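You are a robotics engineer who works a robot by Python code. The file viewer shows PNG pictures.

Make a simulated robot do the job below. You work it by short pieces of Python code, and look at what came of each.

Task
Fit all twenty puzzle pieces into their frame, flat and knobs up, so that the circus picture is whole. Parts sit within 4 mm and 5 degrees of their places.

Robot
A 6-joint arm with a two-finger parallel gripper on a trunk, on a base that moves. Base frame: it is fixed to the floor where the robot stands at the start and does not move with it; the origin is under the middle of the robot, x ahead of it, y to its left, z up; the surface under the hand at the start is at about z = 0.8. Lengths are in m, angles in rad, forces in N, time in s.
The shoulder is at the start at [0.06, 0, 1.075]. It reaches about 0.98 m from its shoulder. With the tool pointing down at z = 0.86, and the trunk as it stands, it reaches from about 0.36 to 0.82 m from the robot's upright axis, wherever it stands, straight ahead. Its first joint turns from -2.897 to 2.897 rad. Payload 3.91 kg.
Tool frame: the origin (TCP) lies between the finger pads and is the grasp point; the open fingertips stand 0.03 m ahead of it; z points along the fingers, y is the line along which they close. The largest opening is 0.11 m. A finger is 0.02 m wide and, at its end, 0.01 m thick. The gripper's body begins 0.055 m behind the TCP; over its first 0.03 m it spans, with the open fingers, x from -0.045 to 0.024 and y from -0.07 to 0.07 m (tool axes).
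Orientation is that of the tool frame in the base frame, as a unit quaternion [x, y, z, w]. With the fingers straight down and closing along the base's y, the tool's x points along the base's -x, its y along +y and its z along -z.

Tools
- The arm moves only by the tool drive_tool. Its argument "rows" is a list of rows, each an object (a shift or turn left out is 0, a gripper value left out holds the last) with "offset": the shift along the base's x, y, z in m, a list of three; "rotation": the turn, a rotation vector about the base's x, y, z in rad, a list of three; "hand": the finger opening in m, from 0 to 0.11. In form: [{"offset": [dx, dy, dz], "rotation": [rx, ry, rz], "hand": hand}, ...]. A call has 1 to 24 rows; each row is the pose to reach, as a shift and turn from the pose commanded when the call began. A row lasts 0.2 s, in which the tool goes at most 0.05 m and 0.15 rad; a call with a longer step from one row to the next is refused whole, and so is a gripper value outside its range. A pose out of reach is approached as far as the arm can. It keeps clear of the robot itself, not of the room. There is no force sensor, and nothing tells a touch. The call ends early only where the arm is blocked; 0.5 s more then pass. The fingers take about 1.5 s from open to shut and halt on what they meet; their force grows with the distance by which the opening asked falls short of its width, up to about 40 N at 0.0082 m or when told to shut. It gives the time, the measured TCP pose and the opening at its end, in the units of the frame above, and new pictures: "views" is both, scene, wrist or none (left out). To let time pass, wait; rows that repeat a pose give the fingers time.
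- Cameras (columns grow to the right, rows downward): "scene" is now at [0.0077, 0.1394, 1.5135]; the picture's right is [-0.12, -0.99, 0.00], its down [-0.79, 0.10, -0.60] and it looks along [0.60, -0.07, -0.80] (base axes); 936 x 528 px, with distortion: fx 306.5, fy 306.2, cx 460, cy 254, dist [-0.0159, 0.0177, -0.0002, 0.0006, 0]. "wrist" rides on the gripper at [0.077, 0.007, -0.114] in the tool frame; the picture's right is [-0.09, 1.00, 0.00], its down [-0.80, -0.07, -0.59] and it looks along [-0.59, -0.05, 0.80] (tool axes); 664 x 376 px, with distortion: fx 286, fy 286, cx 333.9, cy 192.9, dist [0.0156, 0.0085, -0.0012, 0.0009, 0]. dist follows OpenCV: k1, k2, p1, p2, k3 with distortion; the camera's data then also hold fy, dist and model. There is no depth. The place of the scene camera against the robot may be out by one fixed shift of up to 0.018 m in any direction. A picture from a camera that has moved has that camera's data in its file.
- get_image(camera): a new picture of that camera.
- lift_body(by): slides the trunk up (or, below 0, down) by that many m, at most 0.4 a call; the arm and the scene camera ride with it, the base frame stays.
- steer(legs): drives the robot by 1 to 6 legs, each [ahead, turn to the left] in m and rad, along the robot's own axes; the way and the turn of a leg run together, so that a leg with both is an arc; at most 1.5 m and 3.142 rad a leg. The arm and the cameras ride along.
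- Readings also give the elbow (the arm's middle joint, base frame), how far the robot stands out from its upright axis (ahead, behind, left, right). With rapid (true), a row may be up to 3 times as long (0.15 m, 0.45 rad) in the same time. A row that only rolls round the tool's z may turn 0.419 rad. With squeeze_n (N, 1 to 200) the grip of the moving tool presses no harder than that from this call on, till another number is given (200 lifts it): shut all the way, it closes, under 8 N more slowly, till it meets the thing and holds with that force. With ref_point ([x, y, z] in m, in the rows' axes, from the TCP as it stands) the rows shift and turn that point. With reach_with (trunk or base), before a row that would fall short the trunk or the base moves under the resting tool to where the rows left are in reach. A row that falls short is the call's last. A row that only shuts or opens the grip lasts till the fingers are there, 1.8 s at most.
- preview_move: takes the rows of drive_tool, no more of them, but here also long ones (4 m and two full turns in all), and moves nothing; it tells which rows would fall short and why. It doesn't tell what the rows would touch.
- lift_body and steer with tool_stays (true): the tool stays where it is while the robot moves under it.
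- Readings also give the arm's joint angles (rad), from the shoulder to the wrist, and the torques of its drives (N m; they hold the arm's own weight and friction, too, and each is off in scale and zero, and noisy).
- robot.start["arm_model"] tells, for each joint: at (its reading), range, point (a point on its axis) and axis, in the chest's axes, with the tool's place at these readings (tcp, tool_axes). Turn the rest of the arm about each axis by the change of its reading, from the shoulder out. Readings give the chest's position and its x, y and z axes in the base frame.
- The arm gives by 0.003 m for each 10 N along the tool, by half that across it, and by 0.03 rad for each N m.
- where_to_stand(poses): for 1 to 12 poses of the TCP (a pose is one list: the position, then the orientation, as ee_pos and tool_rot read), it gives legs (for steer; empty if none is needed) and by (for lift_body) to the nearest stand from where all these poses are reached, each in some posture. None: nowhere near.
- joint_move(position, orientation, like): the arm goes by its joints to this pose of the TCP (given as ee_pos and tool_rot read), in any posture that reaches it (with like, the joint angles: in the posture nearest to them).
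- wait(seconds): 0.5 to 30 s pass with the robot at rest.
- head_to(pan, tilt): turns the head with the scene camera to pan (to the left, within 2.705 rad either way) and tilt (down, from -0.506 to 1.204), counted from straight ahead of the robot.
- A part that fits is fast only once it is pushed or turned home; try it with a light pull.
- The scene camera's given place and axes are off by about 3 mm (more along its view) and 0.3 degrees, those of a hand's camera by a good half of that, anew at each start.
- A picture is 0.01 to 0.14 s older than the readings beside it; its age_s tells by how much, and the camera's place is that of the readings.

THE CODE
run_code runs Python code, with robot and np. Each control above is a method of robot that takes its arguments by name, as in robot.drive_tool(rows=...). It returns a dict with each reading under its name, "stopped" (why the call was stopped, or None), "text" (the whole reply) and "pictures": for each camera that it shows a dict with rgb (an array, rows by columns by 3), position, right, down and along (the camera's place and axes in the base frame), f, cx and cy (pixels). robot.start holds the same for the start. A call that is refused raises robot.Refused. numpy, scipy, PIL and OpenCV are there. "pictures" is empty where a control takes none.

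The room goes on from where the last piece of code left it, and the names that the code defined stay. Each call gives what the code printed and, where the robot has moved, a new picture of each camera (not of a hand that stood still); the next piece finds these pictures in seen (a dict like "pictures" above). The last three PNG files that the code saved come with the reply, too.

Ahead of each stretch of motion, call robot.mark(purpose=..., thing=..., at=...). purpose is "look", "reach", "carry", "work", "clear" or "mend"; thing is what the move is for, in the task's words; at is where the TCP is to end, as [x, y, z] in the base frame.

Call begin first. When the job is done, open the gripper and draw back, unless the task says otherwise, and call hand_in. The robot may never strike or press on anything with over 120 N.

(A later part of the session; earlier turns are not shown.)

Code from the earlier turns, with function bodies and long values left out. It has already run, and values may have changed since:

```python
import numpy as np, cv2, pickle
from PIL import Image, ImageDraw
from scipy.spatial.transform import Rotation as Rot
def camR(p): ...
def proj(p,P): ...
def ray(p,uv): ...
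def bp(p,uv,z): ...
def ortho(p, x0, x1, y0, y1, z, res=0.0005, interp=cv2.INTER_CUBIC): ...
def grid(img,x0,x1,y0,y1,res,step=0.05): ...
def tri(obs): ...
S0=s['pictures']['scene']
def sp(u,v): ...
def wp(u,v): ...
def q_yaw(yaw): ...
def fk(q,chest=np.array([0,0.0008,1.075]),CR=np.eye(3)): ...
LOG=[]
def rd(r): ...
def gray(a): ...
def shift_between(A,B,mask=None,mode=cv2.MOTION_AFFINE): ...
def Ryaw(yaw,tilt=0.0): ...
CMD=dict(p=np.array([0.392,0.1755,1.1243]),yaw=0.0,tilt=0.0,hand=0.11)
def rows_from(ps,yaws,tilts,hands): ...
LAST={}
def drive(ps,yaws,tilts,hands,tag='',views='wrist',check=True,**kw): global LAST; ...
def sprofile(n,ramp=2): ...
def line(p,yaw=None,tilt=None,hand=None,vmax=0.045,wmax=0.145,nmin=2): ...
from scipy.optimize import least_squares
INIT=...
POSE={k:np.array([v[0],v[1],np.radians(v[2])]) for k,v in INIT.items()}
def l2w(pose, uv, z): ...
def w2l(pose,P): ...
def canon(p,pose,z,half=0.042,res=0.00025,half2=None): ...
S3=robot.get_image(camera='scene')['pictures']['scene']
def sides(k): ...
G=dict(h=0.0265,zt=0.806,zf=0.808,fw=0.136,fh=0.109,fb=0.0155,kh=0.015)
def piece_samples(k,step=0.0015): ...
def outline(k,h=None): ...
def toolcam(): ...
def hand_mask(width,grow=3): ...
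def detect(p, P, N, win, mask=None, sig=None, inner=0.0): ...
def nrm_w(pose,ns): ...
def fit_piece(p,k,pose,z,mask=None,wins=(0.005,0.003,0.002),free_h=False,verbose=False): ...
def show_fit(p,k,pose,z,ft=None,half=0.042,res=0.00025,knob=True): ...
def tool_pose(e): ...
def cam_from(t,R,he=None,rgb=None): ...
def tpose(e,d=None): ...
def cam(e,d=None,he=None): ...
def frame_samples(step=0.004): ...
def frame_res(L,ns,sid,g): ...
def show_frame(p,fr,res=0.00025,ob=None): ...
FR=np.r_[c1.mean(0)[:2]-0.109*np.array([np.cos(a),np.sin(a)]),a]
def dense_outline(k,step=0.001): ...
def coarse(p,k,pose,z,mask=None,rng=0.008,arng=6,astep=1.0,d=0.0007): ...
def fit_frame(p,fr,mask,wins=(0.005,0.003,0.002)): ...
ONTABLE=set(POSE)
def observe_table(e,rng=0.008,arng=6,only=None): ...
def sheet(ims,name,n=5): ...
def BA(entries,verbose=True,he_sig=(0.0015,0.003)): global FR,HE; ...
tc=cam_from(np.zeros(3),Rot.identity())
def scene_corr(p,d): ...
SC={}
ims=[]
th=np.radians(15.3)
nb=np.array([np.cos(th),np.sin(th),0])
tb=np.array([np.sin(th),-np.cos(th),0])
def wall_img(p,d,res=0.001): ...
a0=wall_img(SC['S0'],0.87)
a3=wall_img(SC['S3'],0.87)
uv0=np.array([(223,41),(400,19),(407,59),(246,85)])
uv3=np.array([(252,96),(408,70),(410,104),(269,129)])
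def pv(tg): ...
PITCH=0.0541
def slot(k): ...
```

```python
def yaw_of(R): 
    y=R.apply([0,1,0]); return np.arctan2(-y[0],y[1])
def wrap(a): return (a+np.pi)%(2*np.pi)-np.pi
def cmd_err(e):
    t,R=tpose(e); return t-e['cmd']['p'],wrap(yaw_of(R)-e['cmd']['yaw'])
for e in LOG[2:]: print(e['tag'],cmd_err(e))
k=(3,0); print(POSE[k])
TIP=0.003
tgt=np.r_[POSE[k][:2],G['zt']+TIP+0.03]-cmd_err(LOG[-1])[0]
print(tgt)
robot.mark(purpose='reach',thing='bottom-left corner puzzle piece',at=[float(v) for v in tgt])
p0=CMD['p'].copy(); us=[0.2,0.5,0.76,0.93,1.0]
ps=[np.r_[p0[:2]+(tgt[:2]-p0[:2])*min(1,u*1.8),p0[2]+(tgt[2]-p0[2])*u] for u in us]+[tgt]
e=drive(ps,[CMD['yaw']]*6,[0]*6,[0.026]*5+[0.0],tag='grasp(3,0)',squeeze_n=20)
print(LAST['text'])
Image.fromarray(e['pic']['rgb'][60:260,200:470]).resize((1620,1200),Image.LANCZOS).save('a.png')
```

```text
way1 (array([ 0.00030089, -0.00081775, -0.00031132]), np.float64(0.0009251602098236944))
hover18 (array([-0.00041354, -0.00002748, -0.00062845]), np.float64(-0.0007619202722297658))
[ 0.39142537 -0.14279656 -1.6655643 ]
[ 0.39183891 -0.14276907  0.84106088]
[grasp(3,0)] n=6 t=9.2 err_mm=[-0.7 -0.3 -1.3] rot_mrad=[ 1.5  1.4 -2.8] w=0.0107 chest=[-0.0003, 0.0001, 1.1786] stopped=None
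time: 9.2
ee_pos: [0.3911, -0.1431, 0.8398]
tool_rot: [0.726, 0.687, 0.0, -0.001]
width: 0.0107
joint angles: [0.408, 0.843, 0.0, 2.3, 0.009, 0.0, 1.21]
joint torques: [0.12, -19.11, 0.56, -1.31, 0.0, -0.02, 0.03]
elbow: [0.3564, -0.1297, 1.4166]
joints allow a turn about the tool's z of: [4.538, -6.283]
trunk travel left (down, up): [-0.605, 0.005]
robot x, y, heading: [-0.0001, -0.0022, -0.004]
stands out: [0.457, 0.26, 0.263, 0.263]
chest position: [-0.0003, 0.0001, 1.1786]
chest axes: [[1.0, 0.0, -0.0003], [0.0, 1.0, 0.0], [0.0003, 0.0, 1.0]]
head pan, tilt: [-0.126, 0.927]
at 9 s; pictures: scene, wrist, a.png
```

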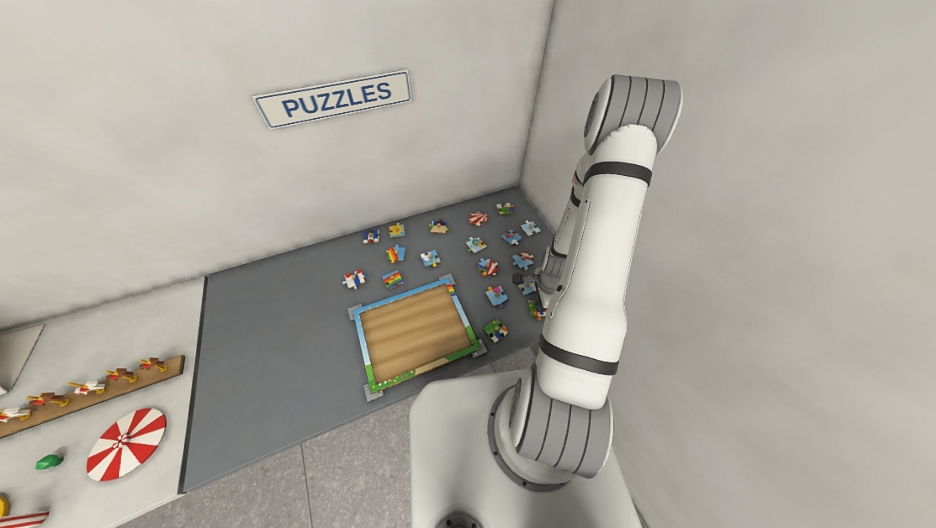

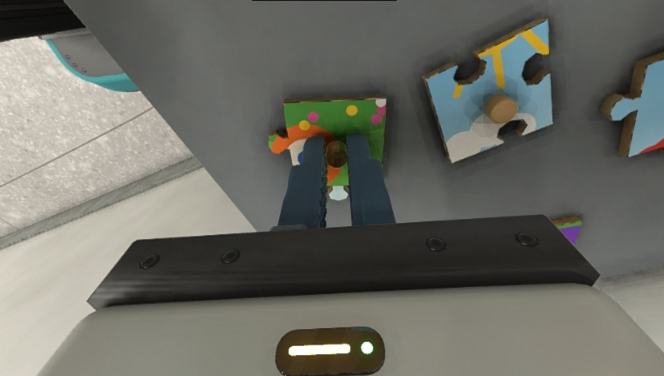

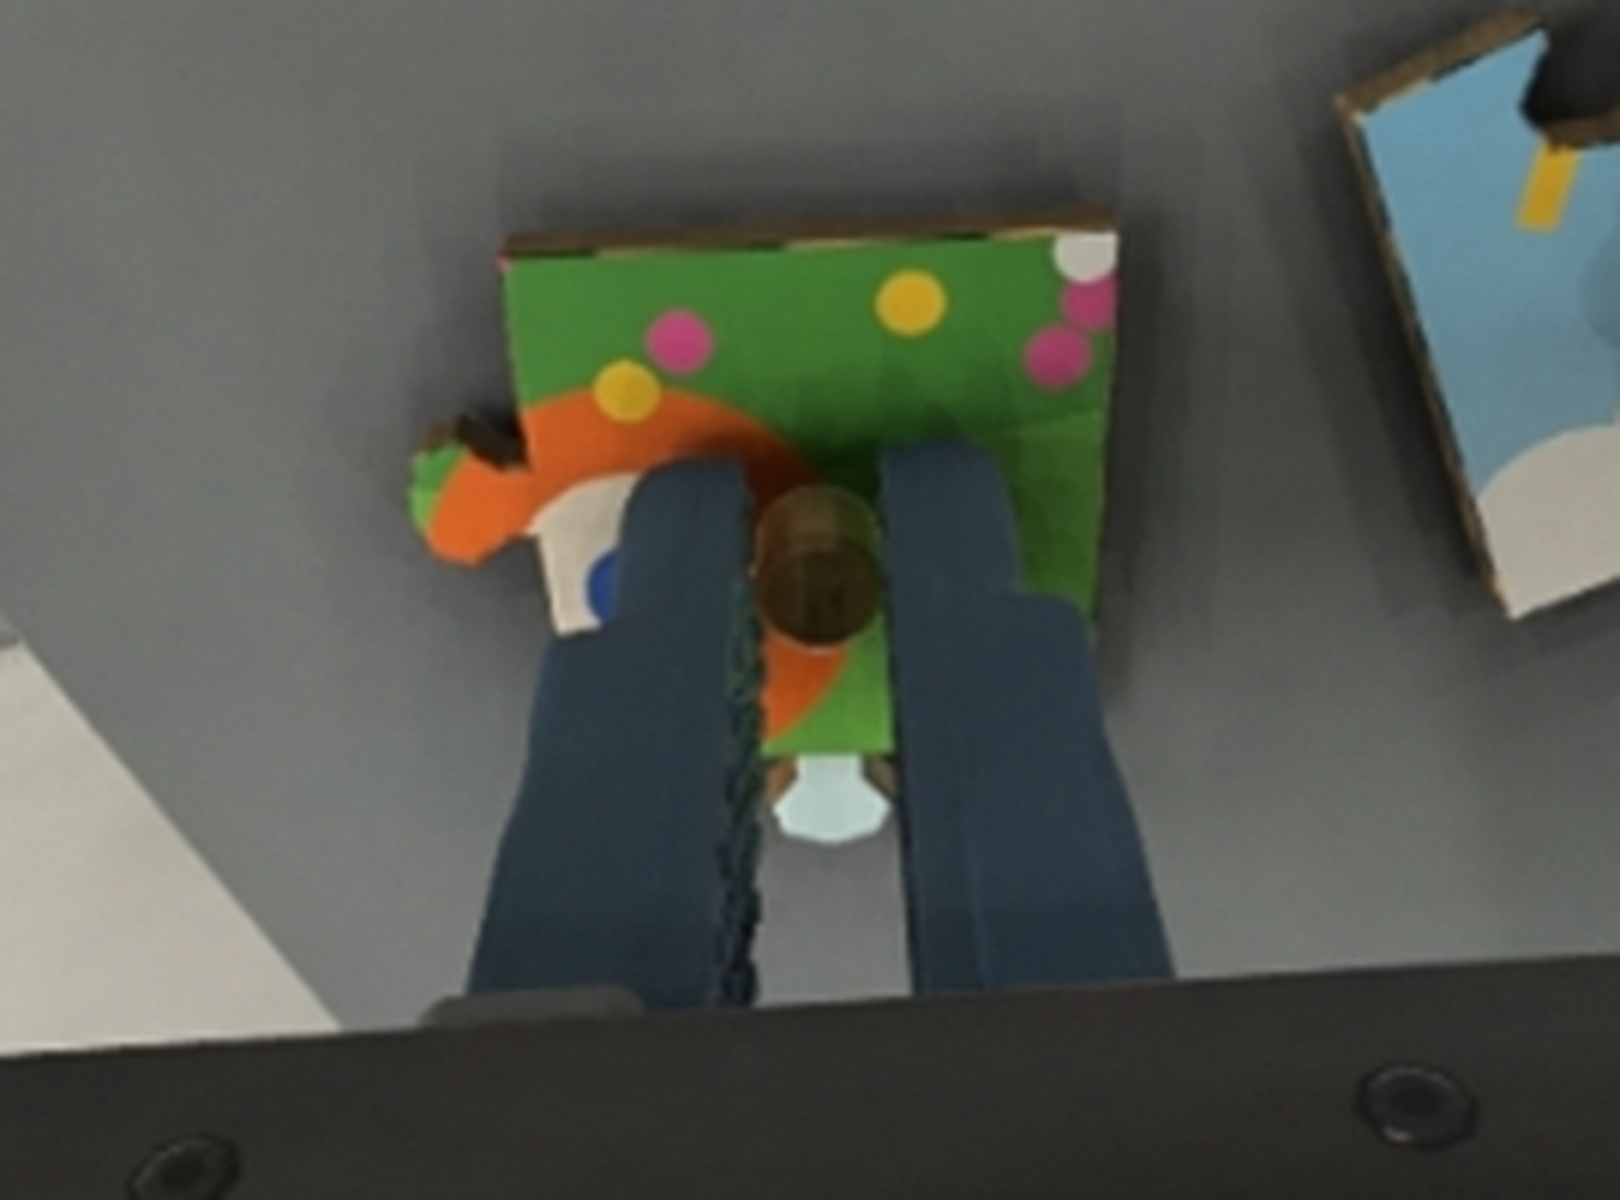

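```python
SH=np.array([0.06,0.0])
def hand_mask(width,grow=2,held=None):
    m=np.zeros((376,664),np.uint8); tc=cam_from(np.zeros(3),Rot.identity())
    cv2.fillPoly(m,[np.array([(0,376),(0,300),(85,298),(100,255),(122,232),(545,210),(590,232),(603,275),(664,300),(664,376)])],1)
    m[:2]=1;m[:,:1]=1;m[:,-1:]=1
    for sg in(-1,1):
        for (z0,z1,t0,t1) in((0.03,0.004,0.0112,0.012),(0.006,-0.055,0.0165,0.018)):
            P=[(x,sg*(width/2+y),z) for x in(-0.0105,0.0105) for z,t in((z0,t0),(z1,t1)) for y in(0,t)]
            hull=cv2.convexHull(np.round(proj(tc,np.array(P))).astype(np.int32)); cv2.fillPoly(m,[hull],1)
    if held is not None:
        o=outline(held['k']); a=proj(held['cam'],l2w(held['pose'],o,held['z'])); b=proj(held['cam'],l2w(held['pose'],o,held['z']-0.0075))
        cv2.fillPoly(m,[np.round(a).astype(np.int32)],1); cv2.fillPoly(m,[np.round(b).astype(np.int32)],1)
        for i in range(len(o)): cv2.fillPoly(m,[np.round(np.array([a[i-1],a[i],b[i],b[i-1]])).astype(np.int32)],1)
    return cv2.dilate(m,np.ones((2*grow+1,2*grow+1),np.uint8))
def after_grasp(e,k):
    global HELD
    ONTABLE.discard(k)
    ims=observe_table(e,rng=0.004,arng=2)
    if e['obs']: BA(LOG,verbose=False)
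    c=cam(e); m=hand_mask(e['r']['width'])
    ps,sc=coarse(c,k,POSE[k],G['zt'],m,0.003,4)
    ft=fit_piece(c,k,ps,G['zt'],m,wins=(0.0015,0.0012)); f2=fit_piece(c,k,ft['pose'],G['zt'],m,wins=(0.0012,),free_h=True)
    t,R=tpose(e); HELD=dict(k=k,cam=c,t=t,R=R,pose=ft['pose'],z=G['zt'],cmd=dict(e['cmd']))
    print('grasp: moved',np.round((ft['pose']-POSE[k])[:2]*1e3,2),'mm',round(np.degrees(wrap(ft['pose'][2]-POSE[k][2])),2),'deg; in tool',np.round(R.inv().apply(np.r_[ft['pose'][:2],G['zt']]-t)*1e3,2),'dh',round(f2['dh']*1e3,2),'mad',round(ft['mad'],2),ft['cnt'])
    return [show_fit(c,k,ft['pose'],G['zt'],ft)]+ims
def tool_for(pose,z):
    # commanded-frame tool pose that puts the held piece at pose, top at z
    dy=wrap(pose[2]-HELD['pose'][2]); off=Rot.from_euler('z',dy).apply(HELD['t']-np.r_[HELD['pose'][:2],HELD['z']])
    return np.r_[pose[:2],z]+off,dy
def arc(p1,yaw1,tilt1=None,hand=None,zc=0.885,up=(0.3,0.72),down=(0.55,0.12),vmax=0.046,wmax=0.147,rmin=0.315,hand_rows=None,wmax_fast=0.2):
    p0=CMD['p']; p1=np.array(p1,float); tilt1=CMD['tilt'] if tilt1 is None else tilt1; hand=CMD['hand'] if hand is None else hand
    s_=np.linspace(0,1,200)[:,None]; a,b=p0[:2],p1[:2]
    def curve(bulge):
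        mid=(a+b)/2; n=np.array([-(b-a)[1],(b-a)[0]]); n/=np.linalg.norm(n)+1e-9
        if n@(mid-SH)<0: n=-n
        return (1-s_)**2*a+2*s_*(1-s_)*(mid+n*bulge)+s_**2*b
    for bulge in np.arange(0,0.3,0.005):
        C=curve(bulge); rr=np.linalg.norm(C-SH,axis=1); lim=np.minimum(rmin,np.minimum(rr[0]+s_[:,0]*0.25,rr[-1]+(1-s_[:,0])*0.25))
        if (rr>=lim-1e-4).all(): break
    L=np.r_[0,np.cumsum(np.linalg.norm(np.diff(C,axis=0),axis=1))]; ang=np.hypot(yaw1-CMD['yaw'],tilt1-CMD['tilt'])
    head=[0,0.003,0.014][:len(up)+1]; tail=[0.012,0.0025,0][-len(down)-1:] if down else []
    for n in range(6,40):
        cap=np.full(n,1.0); 
        st=np.full(n,np.inf); st[:3]=[0.0005,0.004,0.016]
        st[-3:]=np.minimum(st[-3:],[0.014,0.004,0.001] if down else [0.03,0.018,0.007]); 
        if n>7: st[3]=0.032; st[-4]=min(st[-4],0.030)
        lo,hi=0,0.2
        for _ in range(40):
            v=(lo+hi)/2
            if np.minimum(st,v).sum()<L[-1]: lo=v
            else: hi=v
        w=np.ones(n); w[0]=0.05; w[1]=0.6; w[-1]=0.3; w[-2]=0.75; w/=w.sum()
        if v<=vmax and (w.max()*ang<=wmax or n>=24): break
    d=np.cumsum(np.minimum(st,v)); d*=L[-1]/d[-1]; xy=np.stack([np.interp(d,L,C[:,0]),np.interp(d,L,C[:,1])],1)
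    z=np.full(n,zc); rr=np.linalg.norm(xy-SH,axis=1)
    z=np.minimum(z,np.interp(rr,[0.277,0.29,0.31],[0.877,0.886,0.95]))
    for i,u in enumerate(up): z[i]=p0[2]+(z[i]-p0[2])*u
    z[-1]=p1[2]
    if down:
        z[-2]=p1[2]+(z[-2]-p1[2])*0.35; z[-3]=p1[2]+(z[-3]-p1[2])*0.8
    else:
        z[-2]=p1[2]+(z[-2]-p1[2])*0.3; z[-3]=p1[2]+(z[-3]-p1[2])*0.7
    u=np.cumsum(w); hs=[hand]*n
    if hand_rows: hs[:hand_rows]=[CMD['hand']]*hand_rows
    return [np.r_[q,zz] for q,zz in zip(xy,z)],list(CMD['yaw']+(yaw1-CMD['yaw'])*u),list(CMD['tilt']+(tilt1-CMD['tilt'])*u),hs
e=LOG[-1]; ims=after_grasp(e,(3,0)); sheet(ims,'a.png')
p1,dy=tool_for(slot((3,0)),G['zf']+0.0135); A=arc(p1,CMD['yaw']+dy)
for p_,y_ in zip(A[0],A[1]): print(np.round(p_,4),round(np.degrees(y_),1),round(np.linalg.norm(p_[:2]-SH),3))
print(robot.preview_move(rows=rows_from(*A))['text'])
```

```text
grasp(3,0) (1, 0) [ 472.5 -129. ] 108.6 mad 0.06 [21, 21, 21, 33] sc 79 ppm 2.09
grasp: moved [-0.84  0.04] mm 0.54 deg; in tool [ 0.76  0.38 33.32] dh 0.17 mad 0.21 [0, 8, 25, 19]
[ 0.3919 -0.1423  0.8542] -92.6 0.361
[ 0.392  -0.1383  0.8727] -88.1 0.36
[ 0.3922 -0.1223  0.885 ] -80.6 0.354
[ 0.3918 -0.0903  0.885 ] -73.1 0.344
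[ 0.3893 -0.0486  0.885 ] -65.6 0.333
[ 0.3846 -0.0071  0.885 ] -58.1 0.325
[0.3776 0.034  0.885 ] -50.6 0.319
[0.3683 0.0747 0.885 ] -43.1 0.317
[0.3567 0.1148 0.885 ] -35.6 0.318
[0.3429 0.1542 0.885 ] -28.1 0.322
[0.3268 0.1928 0.885 ] -20.6 0.329
[0.3087 0.2304 0.885 ] -13.1 0.339
[0.2886 0.267  0.885 ] -5.6 0.351
[0.273  0.2926 0.885 ] 1.9 0.362
[0.2654 0.3043 0.8795] 9.4 0.367
[0.2632 0.3077 0.8671] 15.0 0.369
[0.2626 0.3085 0.8574] 17.3 0.369
every row is in reach
at 9 s; pictures: scene, wrist, a.png
```

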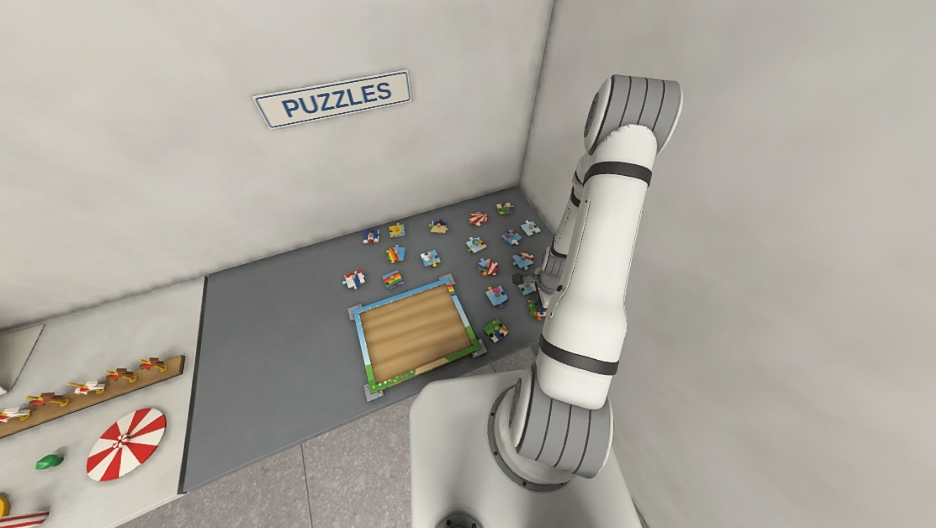

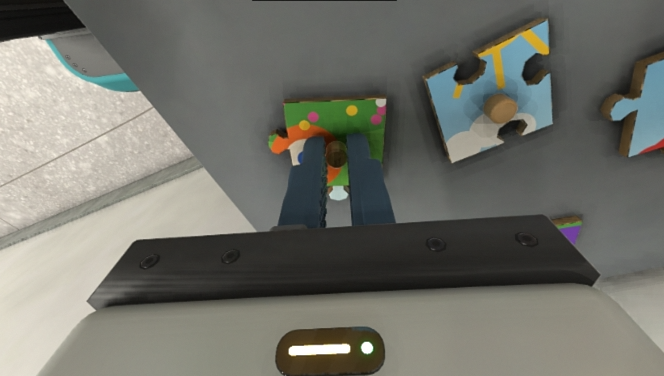

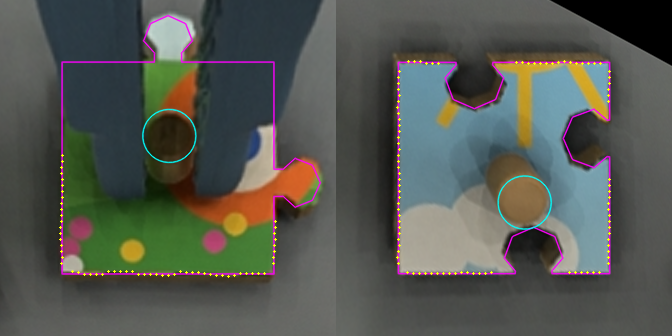

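```python
a=LOG[-1]['pic']['rgb']
A1=Image.fromarray(a[92:112,280:392]).resize((112*16,20*16),Image.NEAREST)
A2=Image.fromarray(a[50:100,418:474]).resize((56*16,50*16),Image.NEAREST)
A3=Image.fromarray(a[120:170,262:318]).resize((56*16,50*16),Image.NEAREST)
o=Image.new('RGB',(1792,1130));o.paste(A1,(0,0));o.paste(A2,(0,330));o.paste(A3,(896,330));o.save('a.png')
for c in (295,310,322,335,350): print(c,a[96:107,c].tolist())
```

```text
295 [[63, 64, 60], [65, 63, 57], [67, 62, 51], [68, 59, 43], [72, 64, 43], [62, 62, 35], [45, 65, 23], [72, 114, 54], [71, 124, 55], [69, 124, 53], [70, 125, 53]]
310 [[60, 59, 54], [61, 57, 48], [62, 54, 42], [64, 54, 37], [69, 61, 37], [83, 87, 49], [81, 106, 51], [75, 120, 53], [67, 121, 49], [67, 122, 50], [66, 122, 50]]
322 [[57, 55, 48], [60, 54, 42], [65, 57, 41], [67, 60, 39], [62, 63, 34], [56, 76, 33], [71, 111, 52], [68, 120, 52], [64, 120, 48], [65, 121, 49], [66, 122, 50]]
335 [[59, 53, 45], [63, 53, 40], [65, 53, 34], [73, 63, 35], [110, 109, 68], [98, 118, 61], [75, 116, 48], [68, 120, 48], [64, 120, 47], [66, 121, 49], [65, 120, 48]]
350 [[58, 52, 40], [63, 53, 38], [65, 55, 35], [73, 73, 42], [71, 90, 43], [71, 110, 50], [66, 116, 48], [69, 116, 43], [84, 118, 36], [131, 139, 45], [177, 159, 51]]
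at 9 s; pictures: a.png
```

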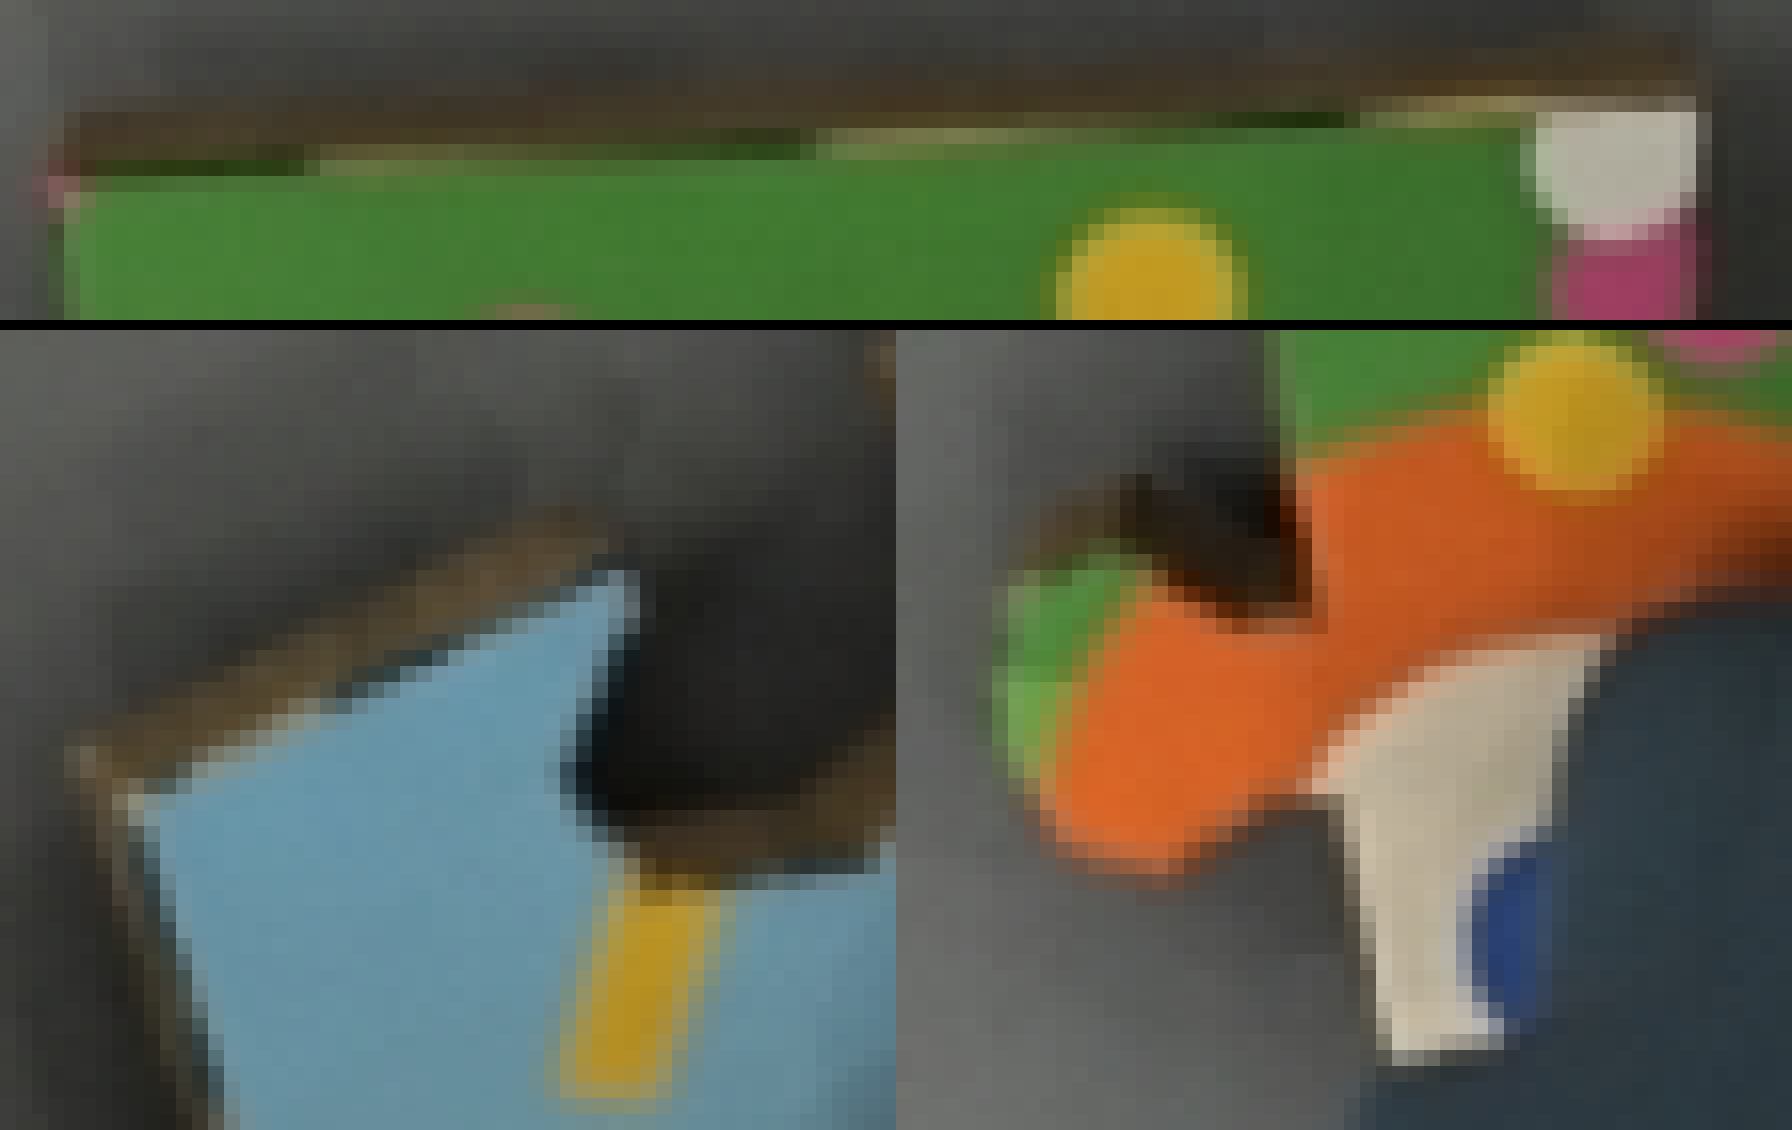

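```python
robot.mark(purpose='carry',thing='bottom-left corner puzzle piece',at=[float(p1[0]),float(p1[1]),0.844])
e=drive(*A,tag='over(3,0)')
print(LAST['joint angles'])
Image.fromarray(e['pic']['rgb']).resize((1992,1128),Image.LANCZOS).save('a.png')
```

```text
[over(3,0)] n=17 t=13.0 err_mm=[ 1.1 -1.7  0.1] rot_mrad=[0.  0.  3.8] w=0.0107 chest=[-0.0007, 0.0003, 1.1786] stopped=None
[-0.986, 0.798, 0.0, 2.292, 0.01, 0.052, 0.67]
at 13 s; pictures: scene, wrist, a.png
```

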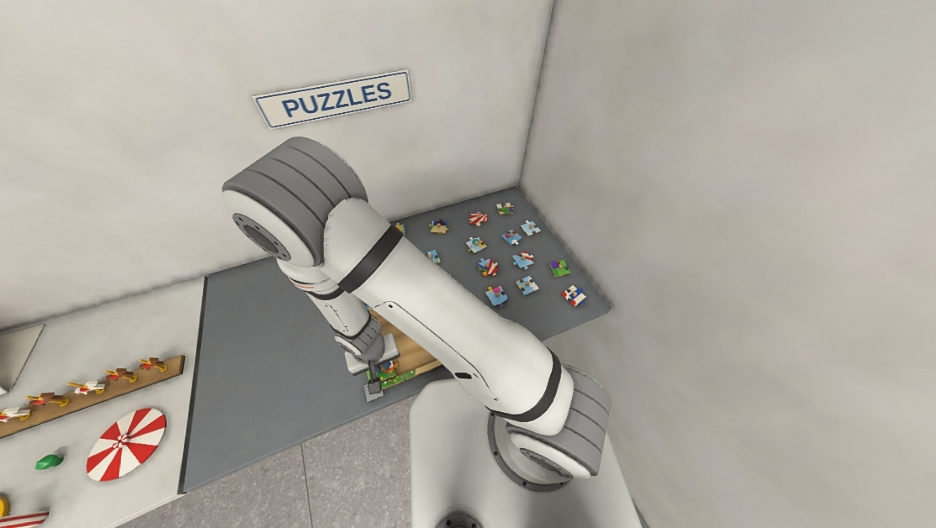

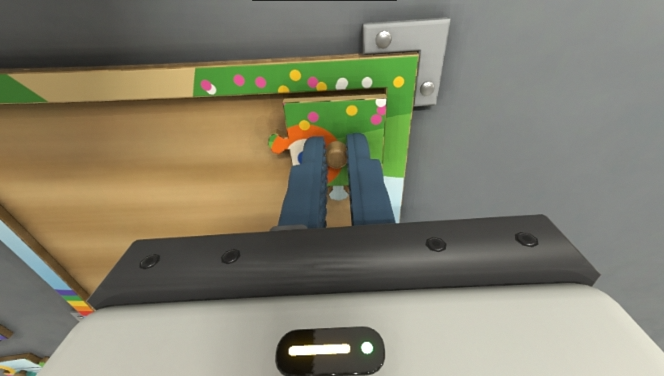

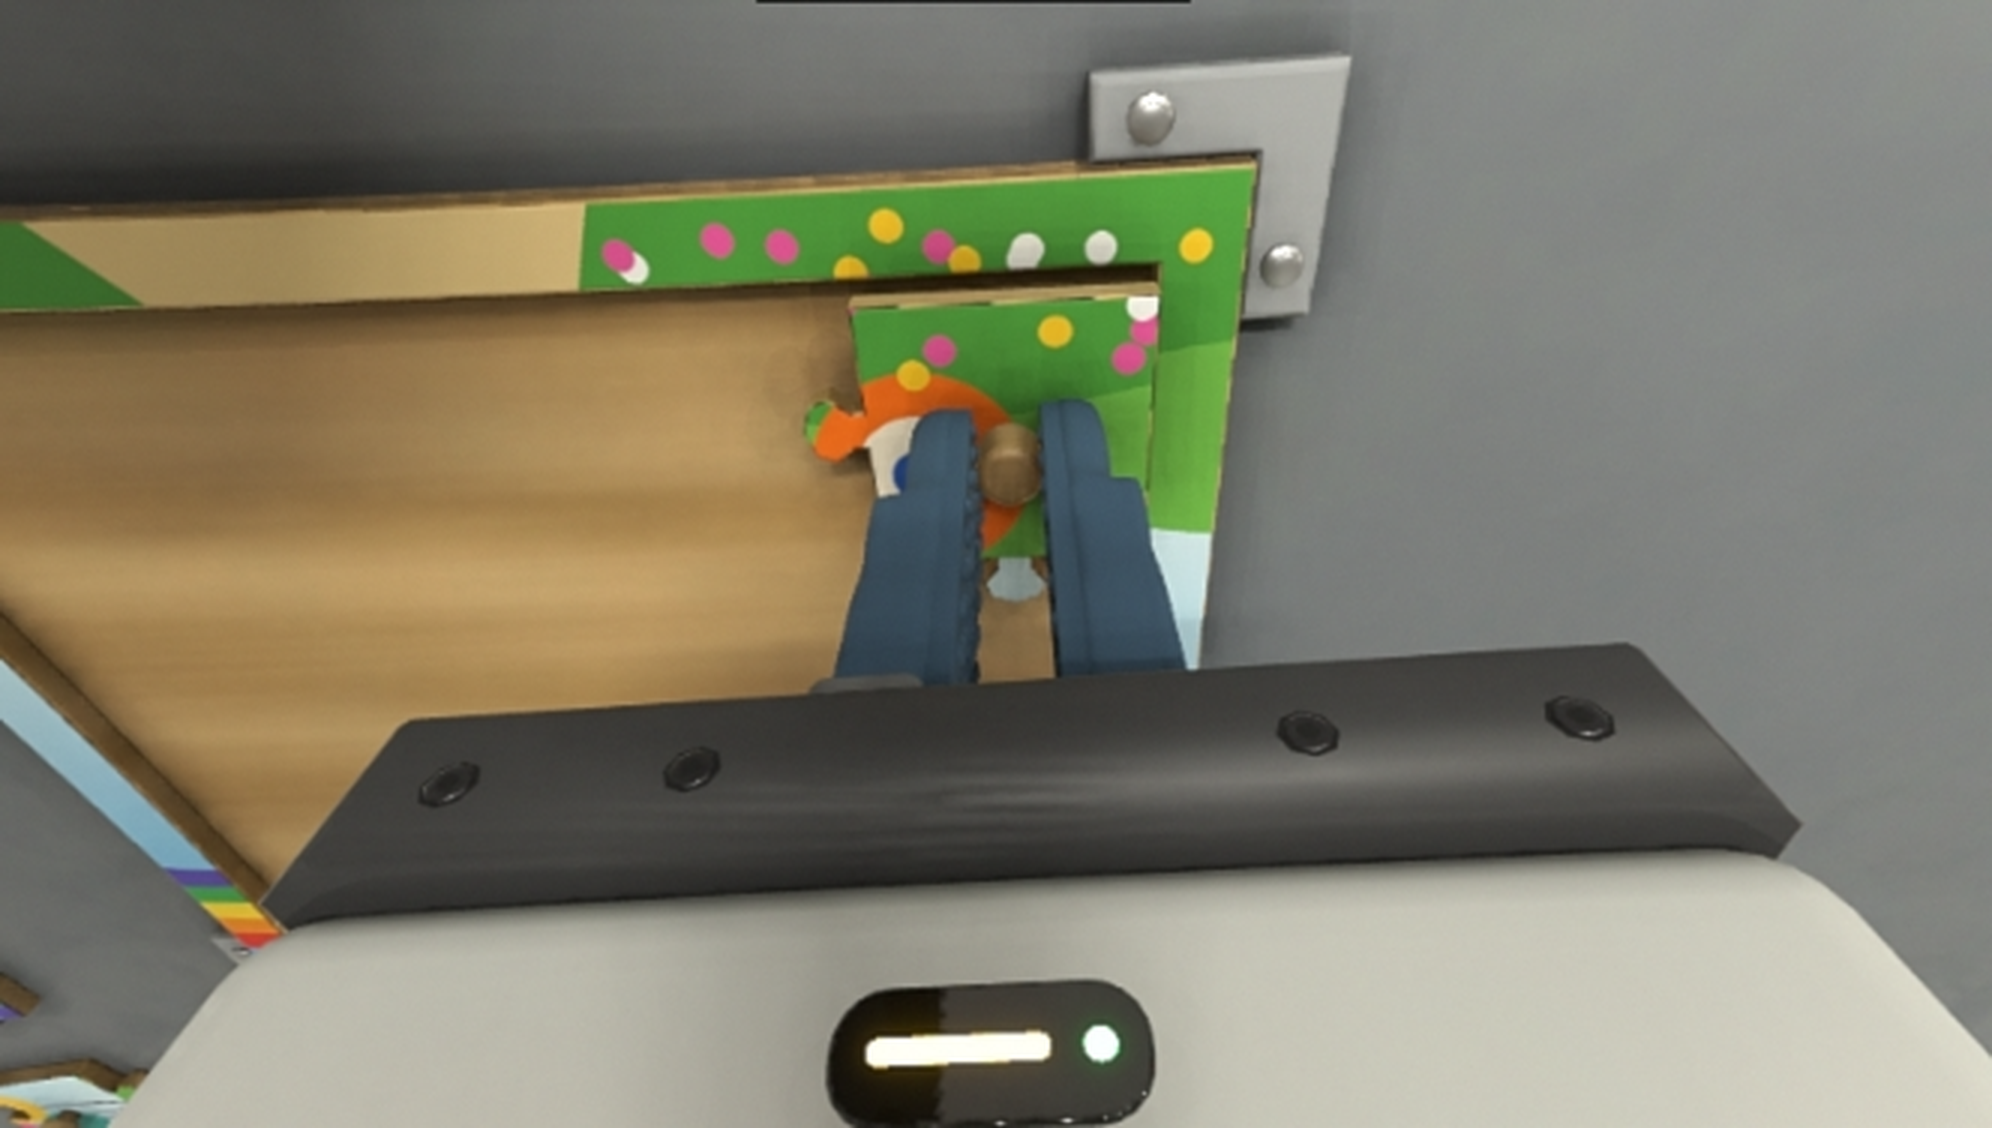

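```python
def piece_samples(k,step=0.0008):
    pts=[];ns=[];sid=[]
    for i,(n,t,ty,o) in enumerate(sides(k)):
        for a in np.arange(-0.0248,0.0249,step):
            if ty!=0 and abs(a-o)<(0.0078 if ty==1 else 0.0085): continue
            pts.append(n*G['h']+t*a); ns.append(n); sid.append(i)
    return np.array(pts),np.array(ns),np.array(sid)
def fit_piece(p,k,pose,z,mask=None,wins=(0.005,0.003,0.002),free_h=False,fs=0.5):
    pose=np.array(pose,float); pts,ns,sid=piece_samples(k); dh=0
    for w in wins:
        uv,ok,st,ppm=detect(p,l2w(pose,pts+ns*dh,z),nrm_w(pose,ns),w,mask,inner=0.15)
        if ok.sum()<20: return None
        Q=bp(p,uv[ok],z)
        def f(x): return np.r_[((w2l(x[:3],Q)*ns[ok]).sum(1)-G['h']-x[3])*1e3,(x[:2]-pose[:2])*30,x[3]*1e3*(0.1 if free_h else 30)]
        sol=least_squares(f,np.r_[pose,dh],loss='cauchy',f_scale=fs,x_scale=[1e-3,1e-3,0.03,1e-3]); pose=sol.x[:3]; dh=sol.x[3]
    res=sol.fun[:-3]
    return dict(pose=pose,dh=dh,uv=uv[ok],ns=ns[ok],sid=sid[ok],res=res,ppm=ppm[ok],mad=np.median(abs(res)),cnt=[int(((sid[ok]==i)&(abs(res)<0.5)).sum()) for i in range(4)])
def photo_align(pA,poseA,zA,pB,poseB,zB,k,mB,mA=None,erode=0.0012,res=0.00025):
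    # refine poseB so that the top face in B matches the top face in A (colour-normalised)
    half=0.042; px=lambda L:np.stack([(L[...,0]+half)/res-.5,(half-L[...,1])/res-.5],-1)
    M=np.zeros((336,336),np.uint8); cv2.fillPoly(M,[np.round(px(outline(k))).astype(np.int32)],1)
    n=int(erode/res); M=cv2.erode(M,np.ones((2*n+1,2*n+1),np.uint8))
    for p,ps,z,m in((pA,poseA,zA,mA),(pB,poseB,zB,mB)):
        if m is not None:
            q=dict(p); q['rgb']=np.repeat(((1-m)*255).astype(np.uint8)[...,None],3,2); M&=(canon(q,ps,z)[...,0]>250).astype(np.uint8)
        for hh in np.linspace(0,G['kh'],4):
            c=px(w2l(ps,bp(p,proj(p,np.r_[ps[:2],z+hh]),z)))[0]; cv2.circle(M,(int(c[0]),int(c[1])),int(0.0085/res),0,-1)
    def feat(im):
        f=np.log(im.astype(np.float32)+25); w=M.astype(np.float32); g=lambda a,s_:cv2.GaussianBlur(a,(0,0),s_)
        f=g(f,2.0); return (f-g(f*w[...,None],14)/(g(w,14)[...,None]+1e-6))[M>0]
    FA=feat(canon(pA,poseA,zA)); x=np.array(poseB,float); steps=np.array([1e-4,1e-4,0.003])
    for it in range(8):
        F=feat(canon(pB,x,zB)); gain=(F*FA).sum()/(F*F).sum(); r0=(F*gain-FA).ravel()
        J=np.stack([(feat(canon(pB,x+np.eye(3)[j]*steps[j],zB))-feat(canon(pB,x-np.eye(3)[j]*steps[j],zB))).ravel()*gain/2 for j in range(3)],1)
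        w=1/(1+(r0/0.08)**2); Hh=(J*w[:,None]).T@J+np.eye(3)*1e-3; d=-np.linalg.solve(Hh,(J*w[:,None]).T@r0); x+=d*steps
        if abs(d).max()<0.05: break
    sd=np.sqrt(np.diag(np.linalg.inv(Hh))*np.mean(w*r0**2)*150)*steps
    return x,sd
e=LOG[-1]; eg=LOG[-2]; eh=LOG[-3]; k=(3,0)
print('seen vs first picture: cam',seen['wrist']['position'],e['pic']['position'])
mh=hand_mask(e['r']['width'])
fh_=fit_piece(cam(eh),k,POSE[k],G['zt'],hand_mask(0.07),wins=(0.0015,0.0012)); print('hover',fh_['pose'][:2]*1e3,np.degrees(fh_['pose'][2]))
for nm,rgb in(('grasp',eg['pic']['rgb']),('over',e['pic']['rgb'])):
    c=dict(HELD['cam'],rgb=rgb)
    ft=fit_piece(c,k,HELD['pose'],HELD['z'],mh,wins=(0.0015,0.0012)); print(nm,'edges',ft['pose'][:2]*1e3,np.degrees(ft['pose'][2]),ft['cnt'],ft['mad'])
    x,sd=photo_align(cam(eh),fh_['pose'],G['zt'],c,ft['pose'],HELD['z'],k,mh); print(nm,'photo',x[:2]*1e3,np.degrees(x[2]),sd[:2]*1e3,np.degrees(sd[2]))
m=hand_mask(e['r']['width'],held=HELD)
ft=fit_frame(cam(e),FR,m,wins=(0.004,0.002,0.0015)); print(ft['pose'],ft['mad'],ft['cnt'],[round(float(np.median(ft['res'][ft['sid']==i])),2) if (ft['sid']==i).any() else None for i in range(8)])
e['obs']={('F',):ft}
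BA(LOG)
Image.fromarray(show_frame(cam(e),FR,ob=ft)).save('a.png')
```

```text
seen vs first picture: cam [0.187  0.2918 0.9704] [0.187  0.2918 0.9704]
hover [ 391.94247856 -143.19066835] -95.42585677306056
grasp edges [ 391.09157174 -143.21881777] -95.17680484369673 [0, 18, 59, 35] 0.23747978416924787
grasp photo [ 390.94291891 -143.2671565 ] -95.34363188411774 [0.02487696 0.01977096] 0.0547360542107463
over edges [ 390.77414209 -143.19651857] -96.02626082552234 [0, 18, 56, 32] 0.27189023387290745
over photo [ 390.87656786 -143.28181031] -95.46217537111939 [0.02010262 0.01574494] 0.04326634620503289
[0.37061192 0.22273318 0.27228831] 0.18345976836149636 [0, 22, 52, 0, 0, 17, 35, 0] [None, -0.14, -0.05, None, None, -0.19, -0.15, None]
cost 280 HE [-0.79 -1.1   0.45 -0.23 -2.23 -2.69] +- [0.53 0.53 1.38 0.79 0.9  2.39]
{'h': (np.float64(26.43), np.float64(0.05)), 'zt': (np.float64(807.27), np.float64(1.45)), 'zf': (np.float64(811.78), np.float64(1.46)), 'fw': (np.float64(135.63), np.float64(0.2)), 'fh': (np.float64(108.43), np.float64(0.36)), 'fb': (np.float64(15.15), np.float64(0.05))}
FR [368.58 225.46] 15.485 [0.58 0.53 2.46]
   start [-0.01 -0.44 -0.1  -0.15  0.11  0.29]
   lifted [ 0.3   0.08  0.17 -0.69  0.07  0.89]
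   way1 [ 0.1  -0.16 -0.19  0.02 -0.37 -0.24]
   hover18 [ 0.17  0.27 -0.06 -0.06  0.37  0.22]
   grasp(3,0) [-0.23  0.04  0.58 -0.18 -0.38  0.33]
   over(3,0) [-0.08  0.39 -0.34  0.75  0.41 -1.05]
at 13 s; pictures: a.png
```

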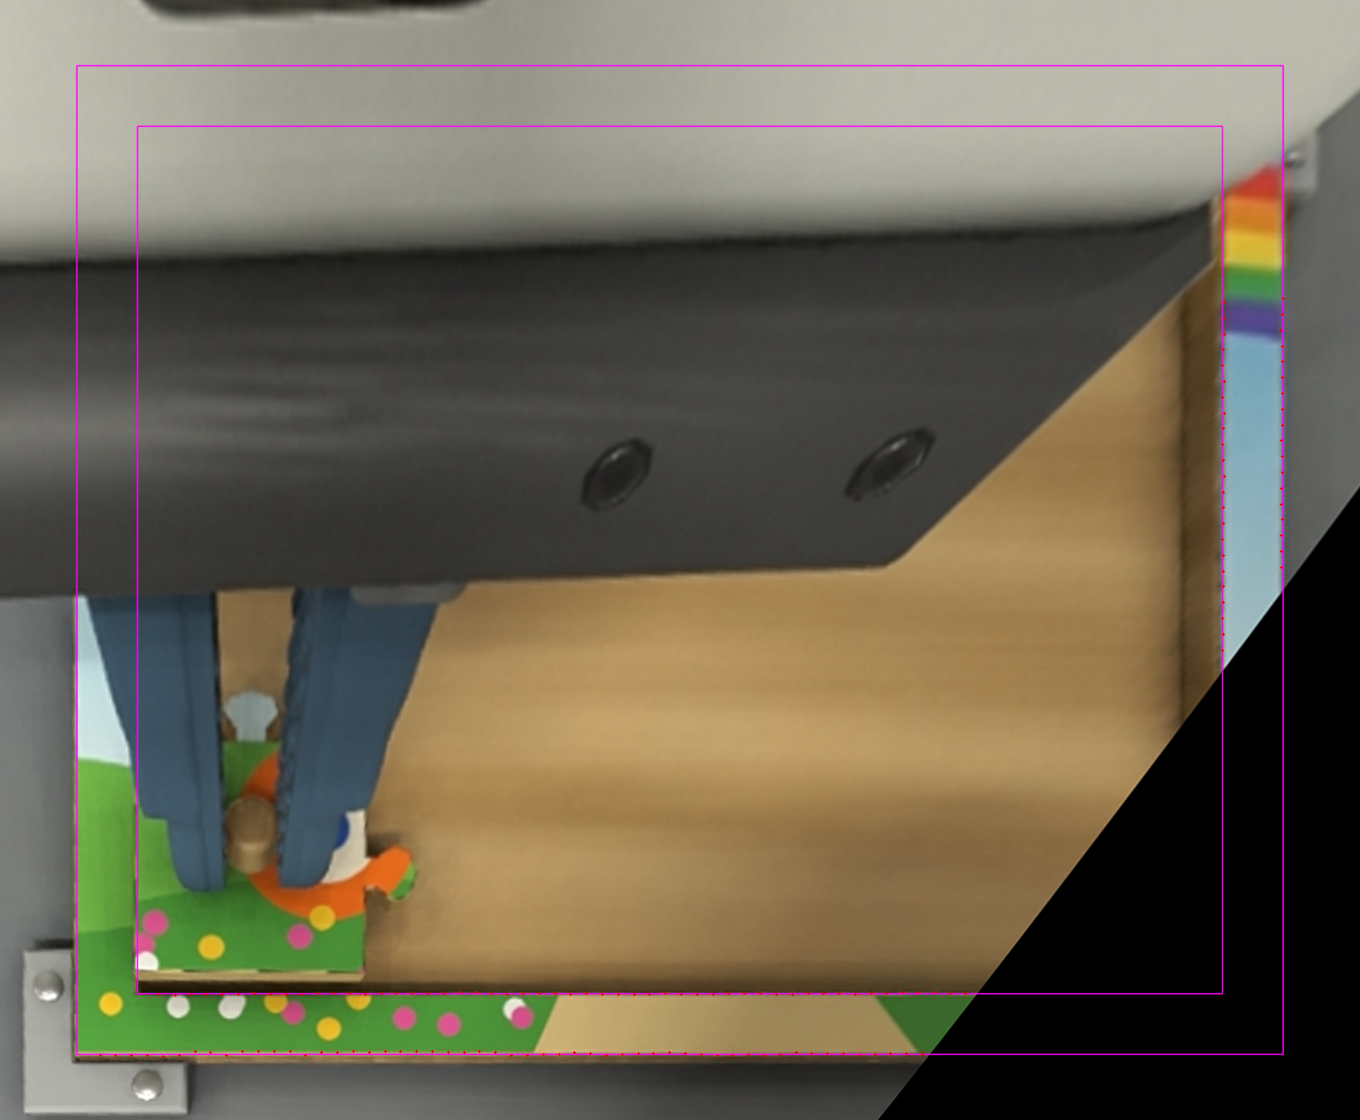

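```python
def frame_samples(step=0.002):
    pts=[];ns=[];sid=[]
    for i,(n,t) in enumerate((((0,1),(1,0)),((1,0),(0,1)),((0,-1),(1,0)),((-1,0),(0,1)))):
        n=np.array(n,float);t=np.array(t,float); d=G['fh'] if i%2==0 else G['fw']; L=G['fw'] if i%2==0 else G['fh']
        for a in np.arange(-L+0.003,L-0.002,step): pts.append(n*d+t*a); ns.append(-n); sid.append(i)
        for a in np.arange(-L-0.012,L+0.0125,step): pts.append(n*(d+G['fb'])+t*a); ns.append(n); sid.append(i+4)
    return np.array(pts),np.array(ns),np.array(sid)
for e_ in LOG:
    if ('F',) in e_.get('obs',{}):
        m=hand_mask(e_['r']['width'],held=HELD if e_ is LOG[-1] else None)
        ft=fit_frame(cam(e_),FR,m,wins=(0.002,0.0015) if e_ is LOG[-1] else (0.003,0.0025)); e_['obs'][('F',)]=ft
        print(e_['tag'],ft['cnt'],[round(float(np.median(ft['res'][ft['sid']==i])),2) if (ft['sid']==i).any() else None for i in range(8)])
BA(LOG)
TEMPL={(3,0):dict(e=eh)}
def template(k):
    t=TEMPL[k]; e=t['e']; c=cam(e); m=hand_mask(e['r']['width'])
    ft=fit_piece(c,k,e['obs'][('T',k)]['pose'],G['zt'],m,wins=(0.002,0.0015,0.0012)); t.update(cam=c,pose=ft['pose'],z=G['zt'],mask=m); return t
def refresh_held(eg,k,rgb):
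    # in-hand pose, expressed in the (fixed) camera pose of the grasp picture
    global HELD
    c=cam(eg); t,R=tpose(eg); m=hand_mask(eg['r']['width']); T=template(k); c2=dict(c,rgb=rgb)
    ft=fit_piece(c2,k,HELD['pose'],G['zt'],m,wins=(0.0015,0.0012))
    x,sd=photo_align(T['cam'],T['pose'],T['z'],c2,ft['pose'],G['zt'],k,m,T['mask'])
    se=np.array([1.5e-4,1.5e-4,np.radians(0.4)]); sp=np.hypot(sd*2,[5e-5,5e-5,np.radians(0.08)]); w=se**2/(se**2+sp**2)
    pose=ft['pose']+(x-ft['pose'])*w
    print('in hand: edges-photo',np.round((ft['pose']-x)[:2]*1e3,2),round(np.degrees(ft['pose'][2]-x[2]),2),'photo sd',np.round(sd[:2]*1e3,2),round(np.degrees(sd[2]),2),'change',np.round((pose-HELD['pose'])[:2]*1e3,2),round(np.degrees(pose[2]-HELD['pose'][2]),2))
    HELD.update(cam=c,t=t,R=R,pose=pose,z=G['zt'],eg=eg)
    return show_fit(c2,k,pose,G['zt'],ft)
def held_world(e):
    t,R=tpose(e); dR=R*HELD['R'].inv(); P=t+dR.apply(np.r_[HELD['pose'][:2],HELD['z']]-HELD['t'])
    d=dR.apply([np.cos(HELD['pose'][2]),np.sin(HELD['pose'][2]),0])
    return np.r_[P[:2],np.arctan2(d[1],d[0])],P[2],dR.apply([0,0,1])
def slot(k):
    gx=(2*G['fw']-10*G['h'])/6; gy=(2*G['fh']-8*G['h'])/5
    return np.r_[l2w(FR,np.array([(k[1]-2)*(2*G['h']+gx),(1.5-k[0])*(2*G['h']+gy)]),0)[:2],FR[2]]
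def rel(pose,k): 
    s_=slot(k); return np.r_[w2l(s_,pose[:2])*1e3,np.degrees(wrap(pose[2]-s_[2]))]
refresh_held(eg,k,e['pic']['rgb'])
hp,hz,hn=held_world(e); print('offset from slot (right,up,deg)',rel(hp,k),'height over frame top',(hz-G['zf'])*1e3,hn)
print('gaps',(2*G['fw']-10*G['h'])/6,(2*G['fh']-8*G['h'])/5)
for e_ in LOG[2:]: print(e_['tag'],np.round(cmd_err(e_)[0]*1e3,2),round(cmd_err(e_)[1]*1e3,1))
Image.fromarray(show_frame(cam(e),FR,ob=e['obs'][('F',)])[560:]).save('a.png')
```

```text
start [111, 89, 0, 40, 109, 93, 0, 39] [0.28, -0.07, None, 0.08, 0.33, -0.1, None, -0.04]
lifted [104, 86, 0, 40, 105, 93, 0, 45] [0.28, -0.04, None, 0.05, 0.34, -0.06, None, 0.03]
way1 [33, 61, 0, 0, 43, 85, 0, 0] [0.14, -0.14, None, None, 0.18, -0.09, None, None]
over(3,0) [0, 32, 100, 0, 0, 34, 67, 40] [None, -0.41, -0.06, None, None, -0.06, -0.25, 0.2]
cost 398 HE [-0.64 -1.26  0.47 -0.45 -2.22 -2.58] +- [0.52 0.45 1.38 0.7  0.84 2.37]
{'h': (np.float64(26.42), np.float64(0.05)), 'zt': (np.float64(807.42), np.float64(1.45)), 'zf': (np.float64(811.86), np.float64(1.45)), 'fw': (np.float64(135.61), np.float64(0.2)), 'fh': (np.float64(108.49), np.float64(0.35)), 'fb': (np.float64(15.15), np.float64(0.04))}
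FR [368.35 225.5 ] 15.475 [0.55 0.52 2.4 ]
   start [ 0.01 -0.36 -0.05 -0.07  0.17  0.46]
   lifted [ 0.34  0.19  0.22 -0.65  0.14  1.03]
   way1 [ 0.13 -0.11 -0.17 -0.01 -0.34 -0.05]
   hover18 [ 0.13  0.26 -0.02 -0.06  0.44  0.31]
   grasp(3,0) [-0.26  0.04  0.62 -0.19 -0.4   0.35]
   over(3,0) [ 0.01  0.23 -0.5   0.84  0.33 -1.63]
in hand: edges-photo [-0.11  0.07] -0.57 photo sd [0.02 0.02] 0.04 change [-0.4   0.55] -0.63
offset from slot (right,up,deg) [ 0.88441684  0.49904029 -0.34869307] height over frame top 12.057952220822177 [ 0.00059068 -0.00070214  0.99999958]
gaps 0.0011729650954104553 0.0011274301342915015
way1 [ 0.43 -0.76 -0.29] 1.2
hover18 [-0.21  0.05 -0.7 ] -0.7
grasp(3,0) [-1.04 -1.04 -0.71] -3.9
over(3,0) [ 0.75 -0.8  -0.56] 2.2
at 13 s; pictures: a.png
```

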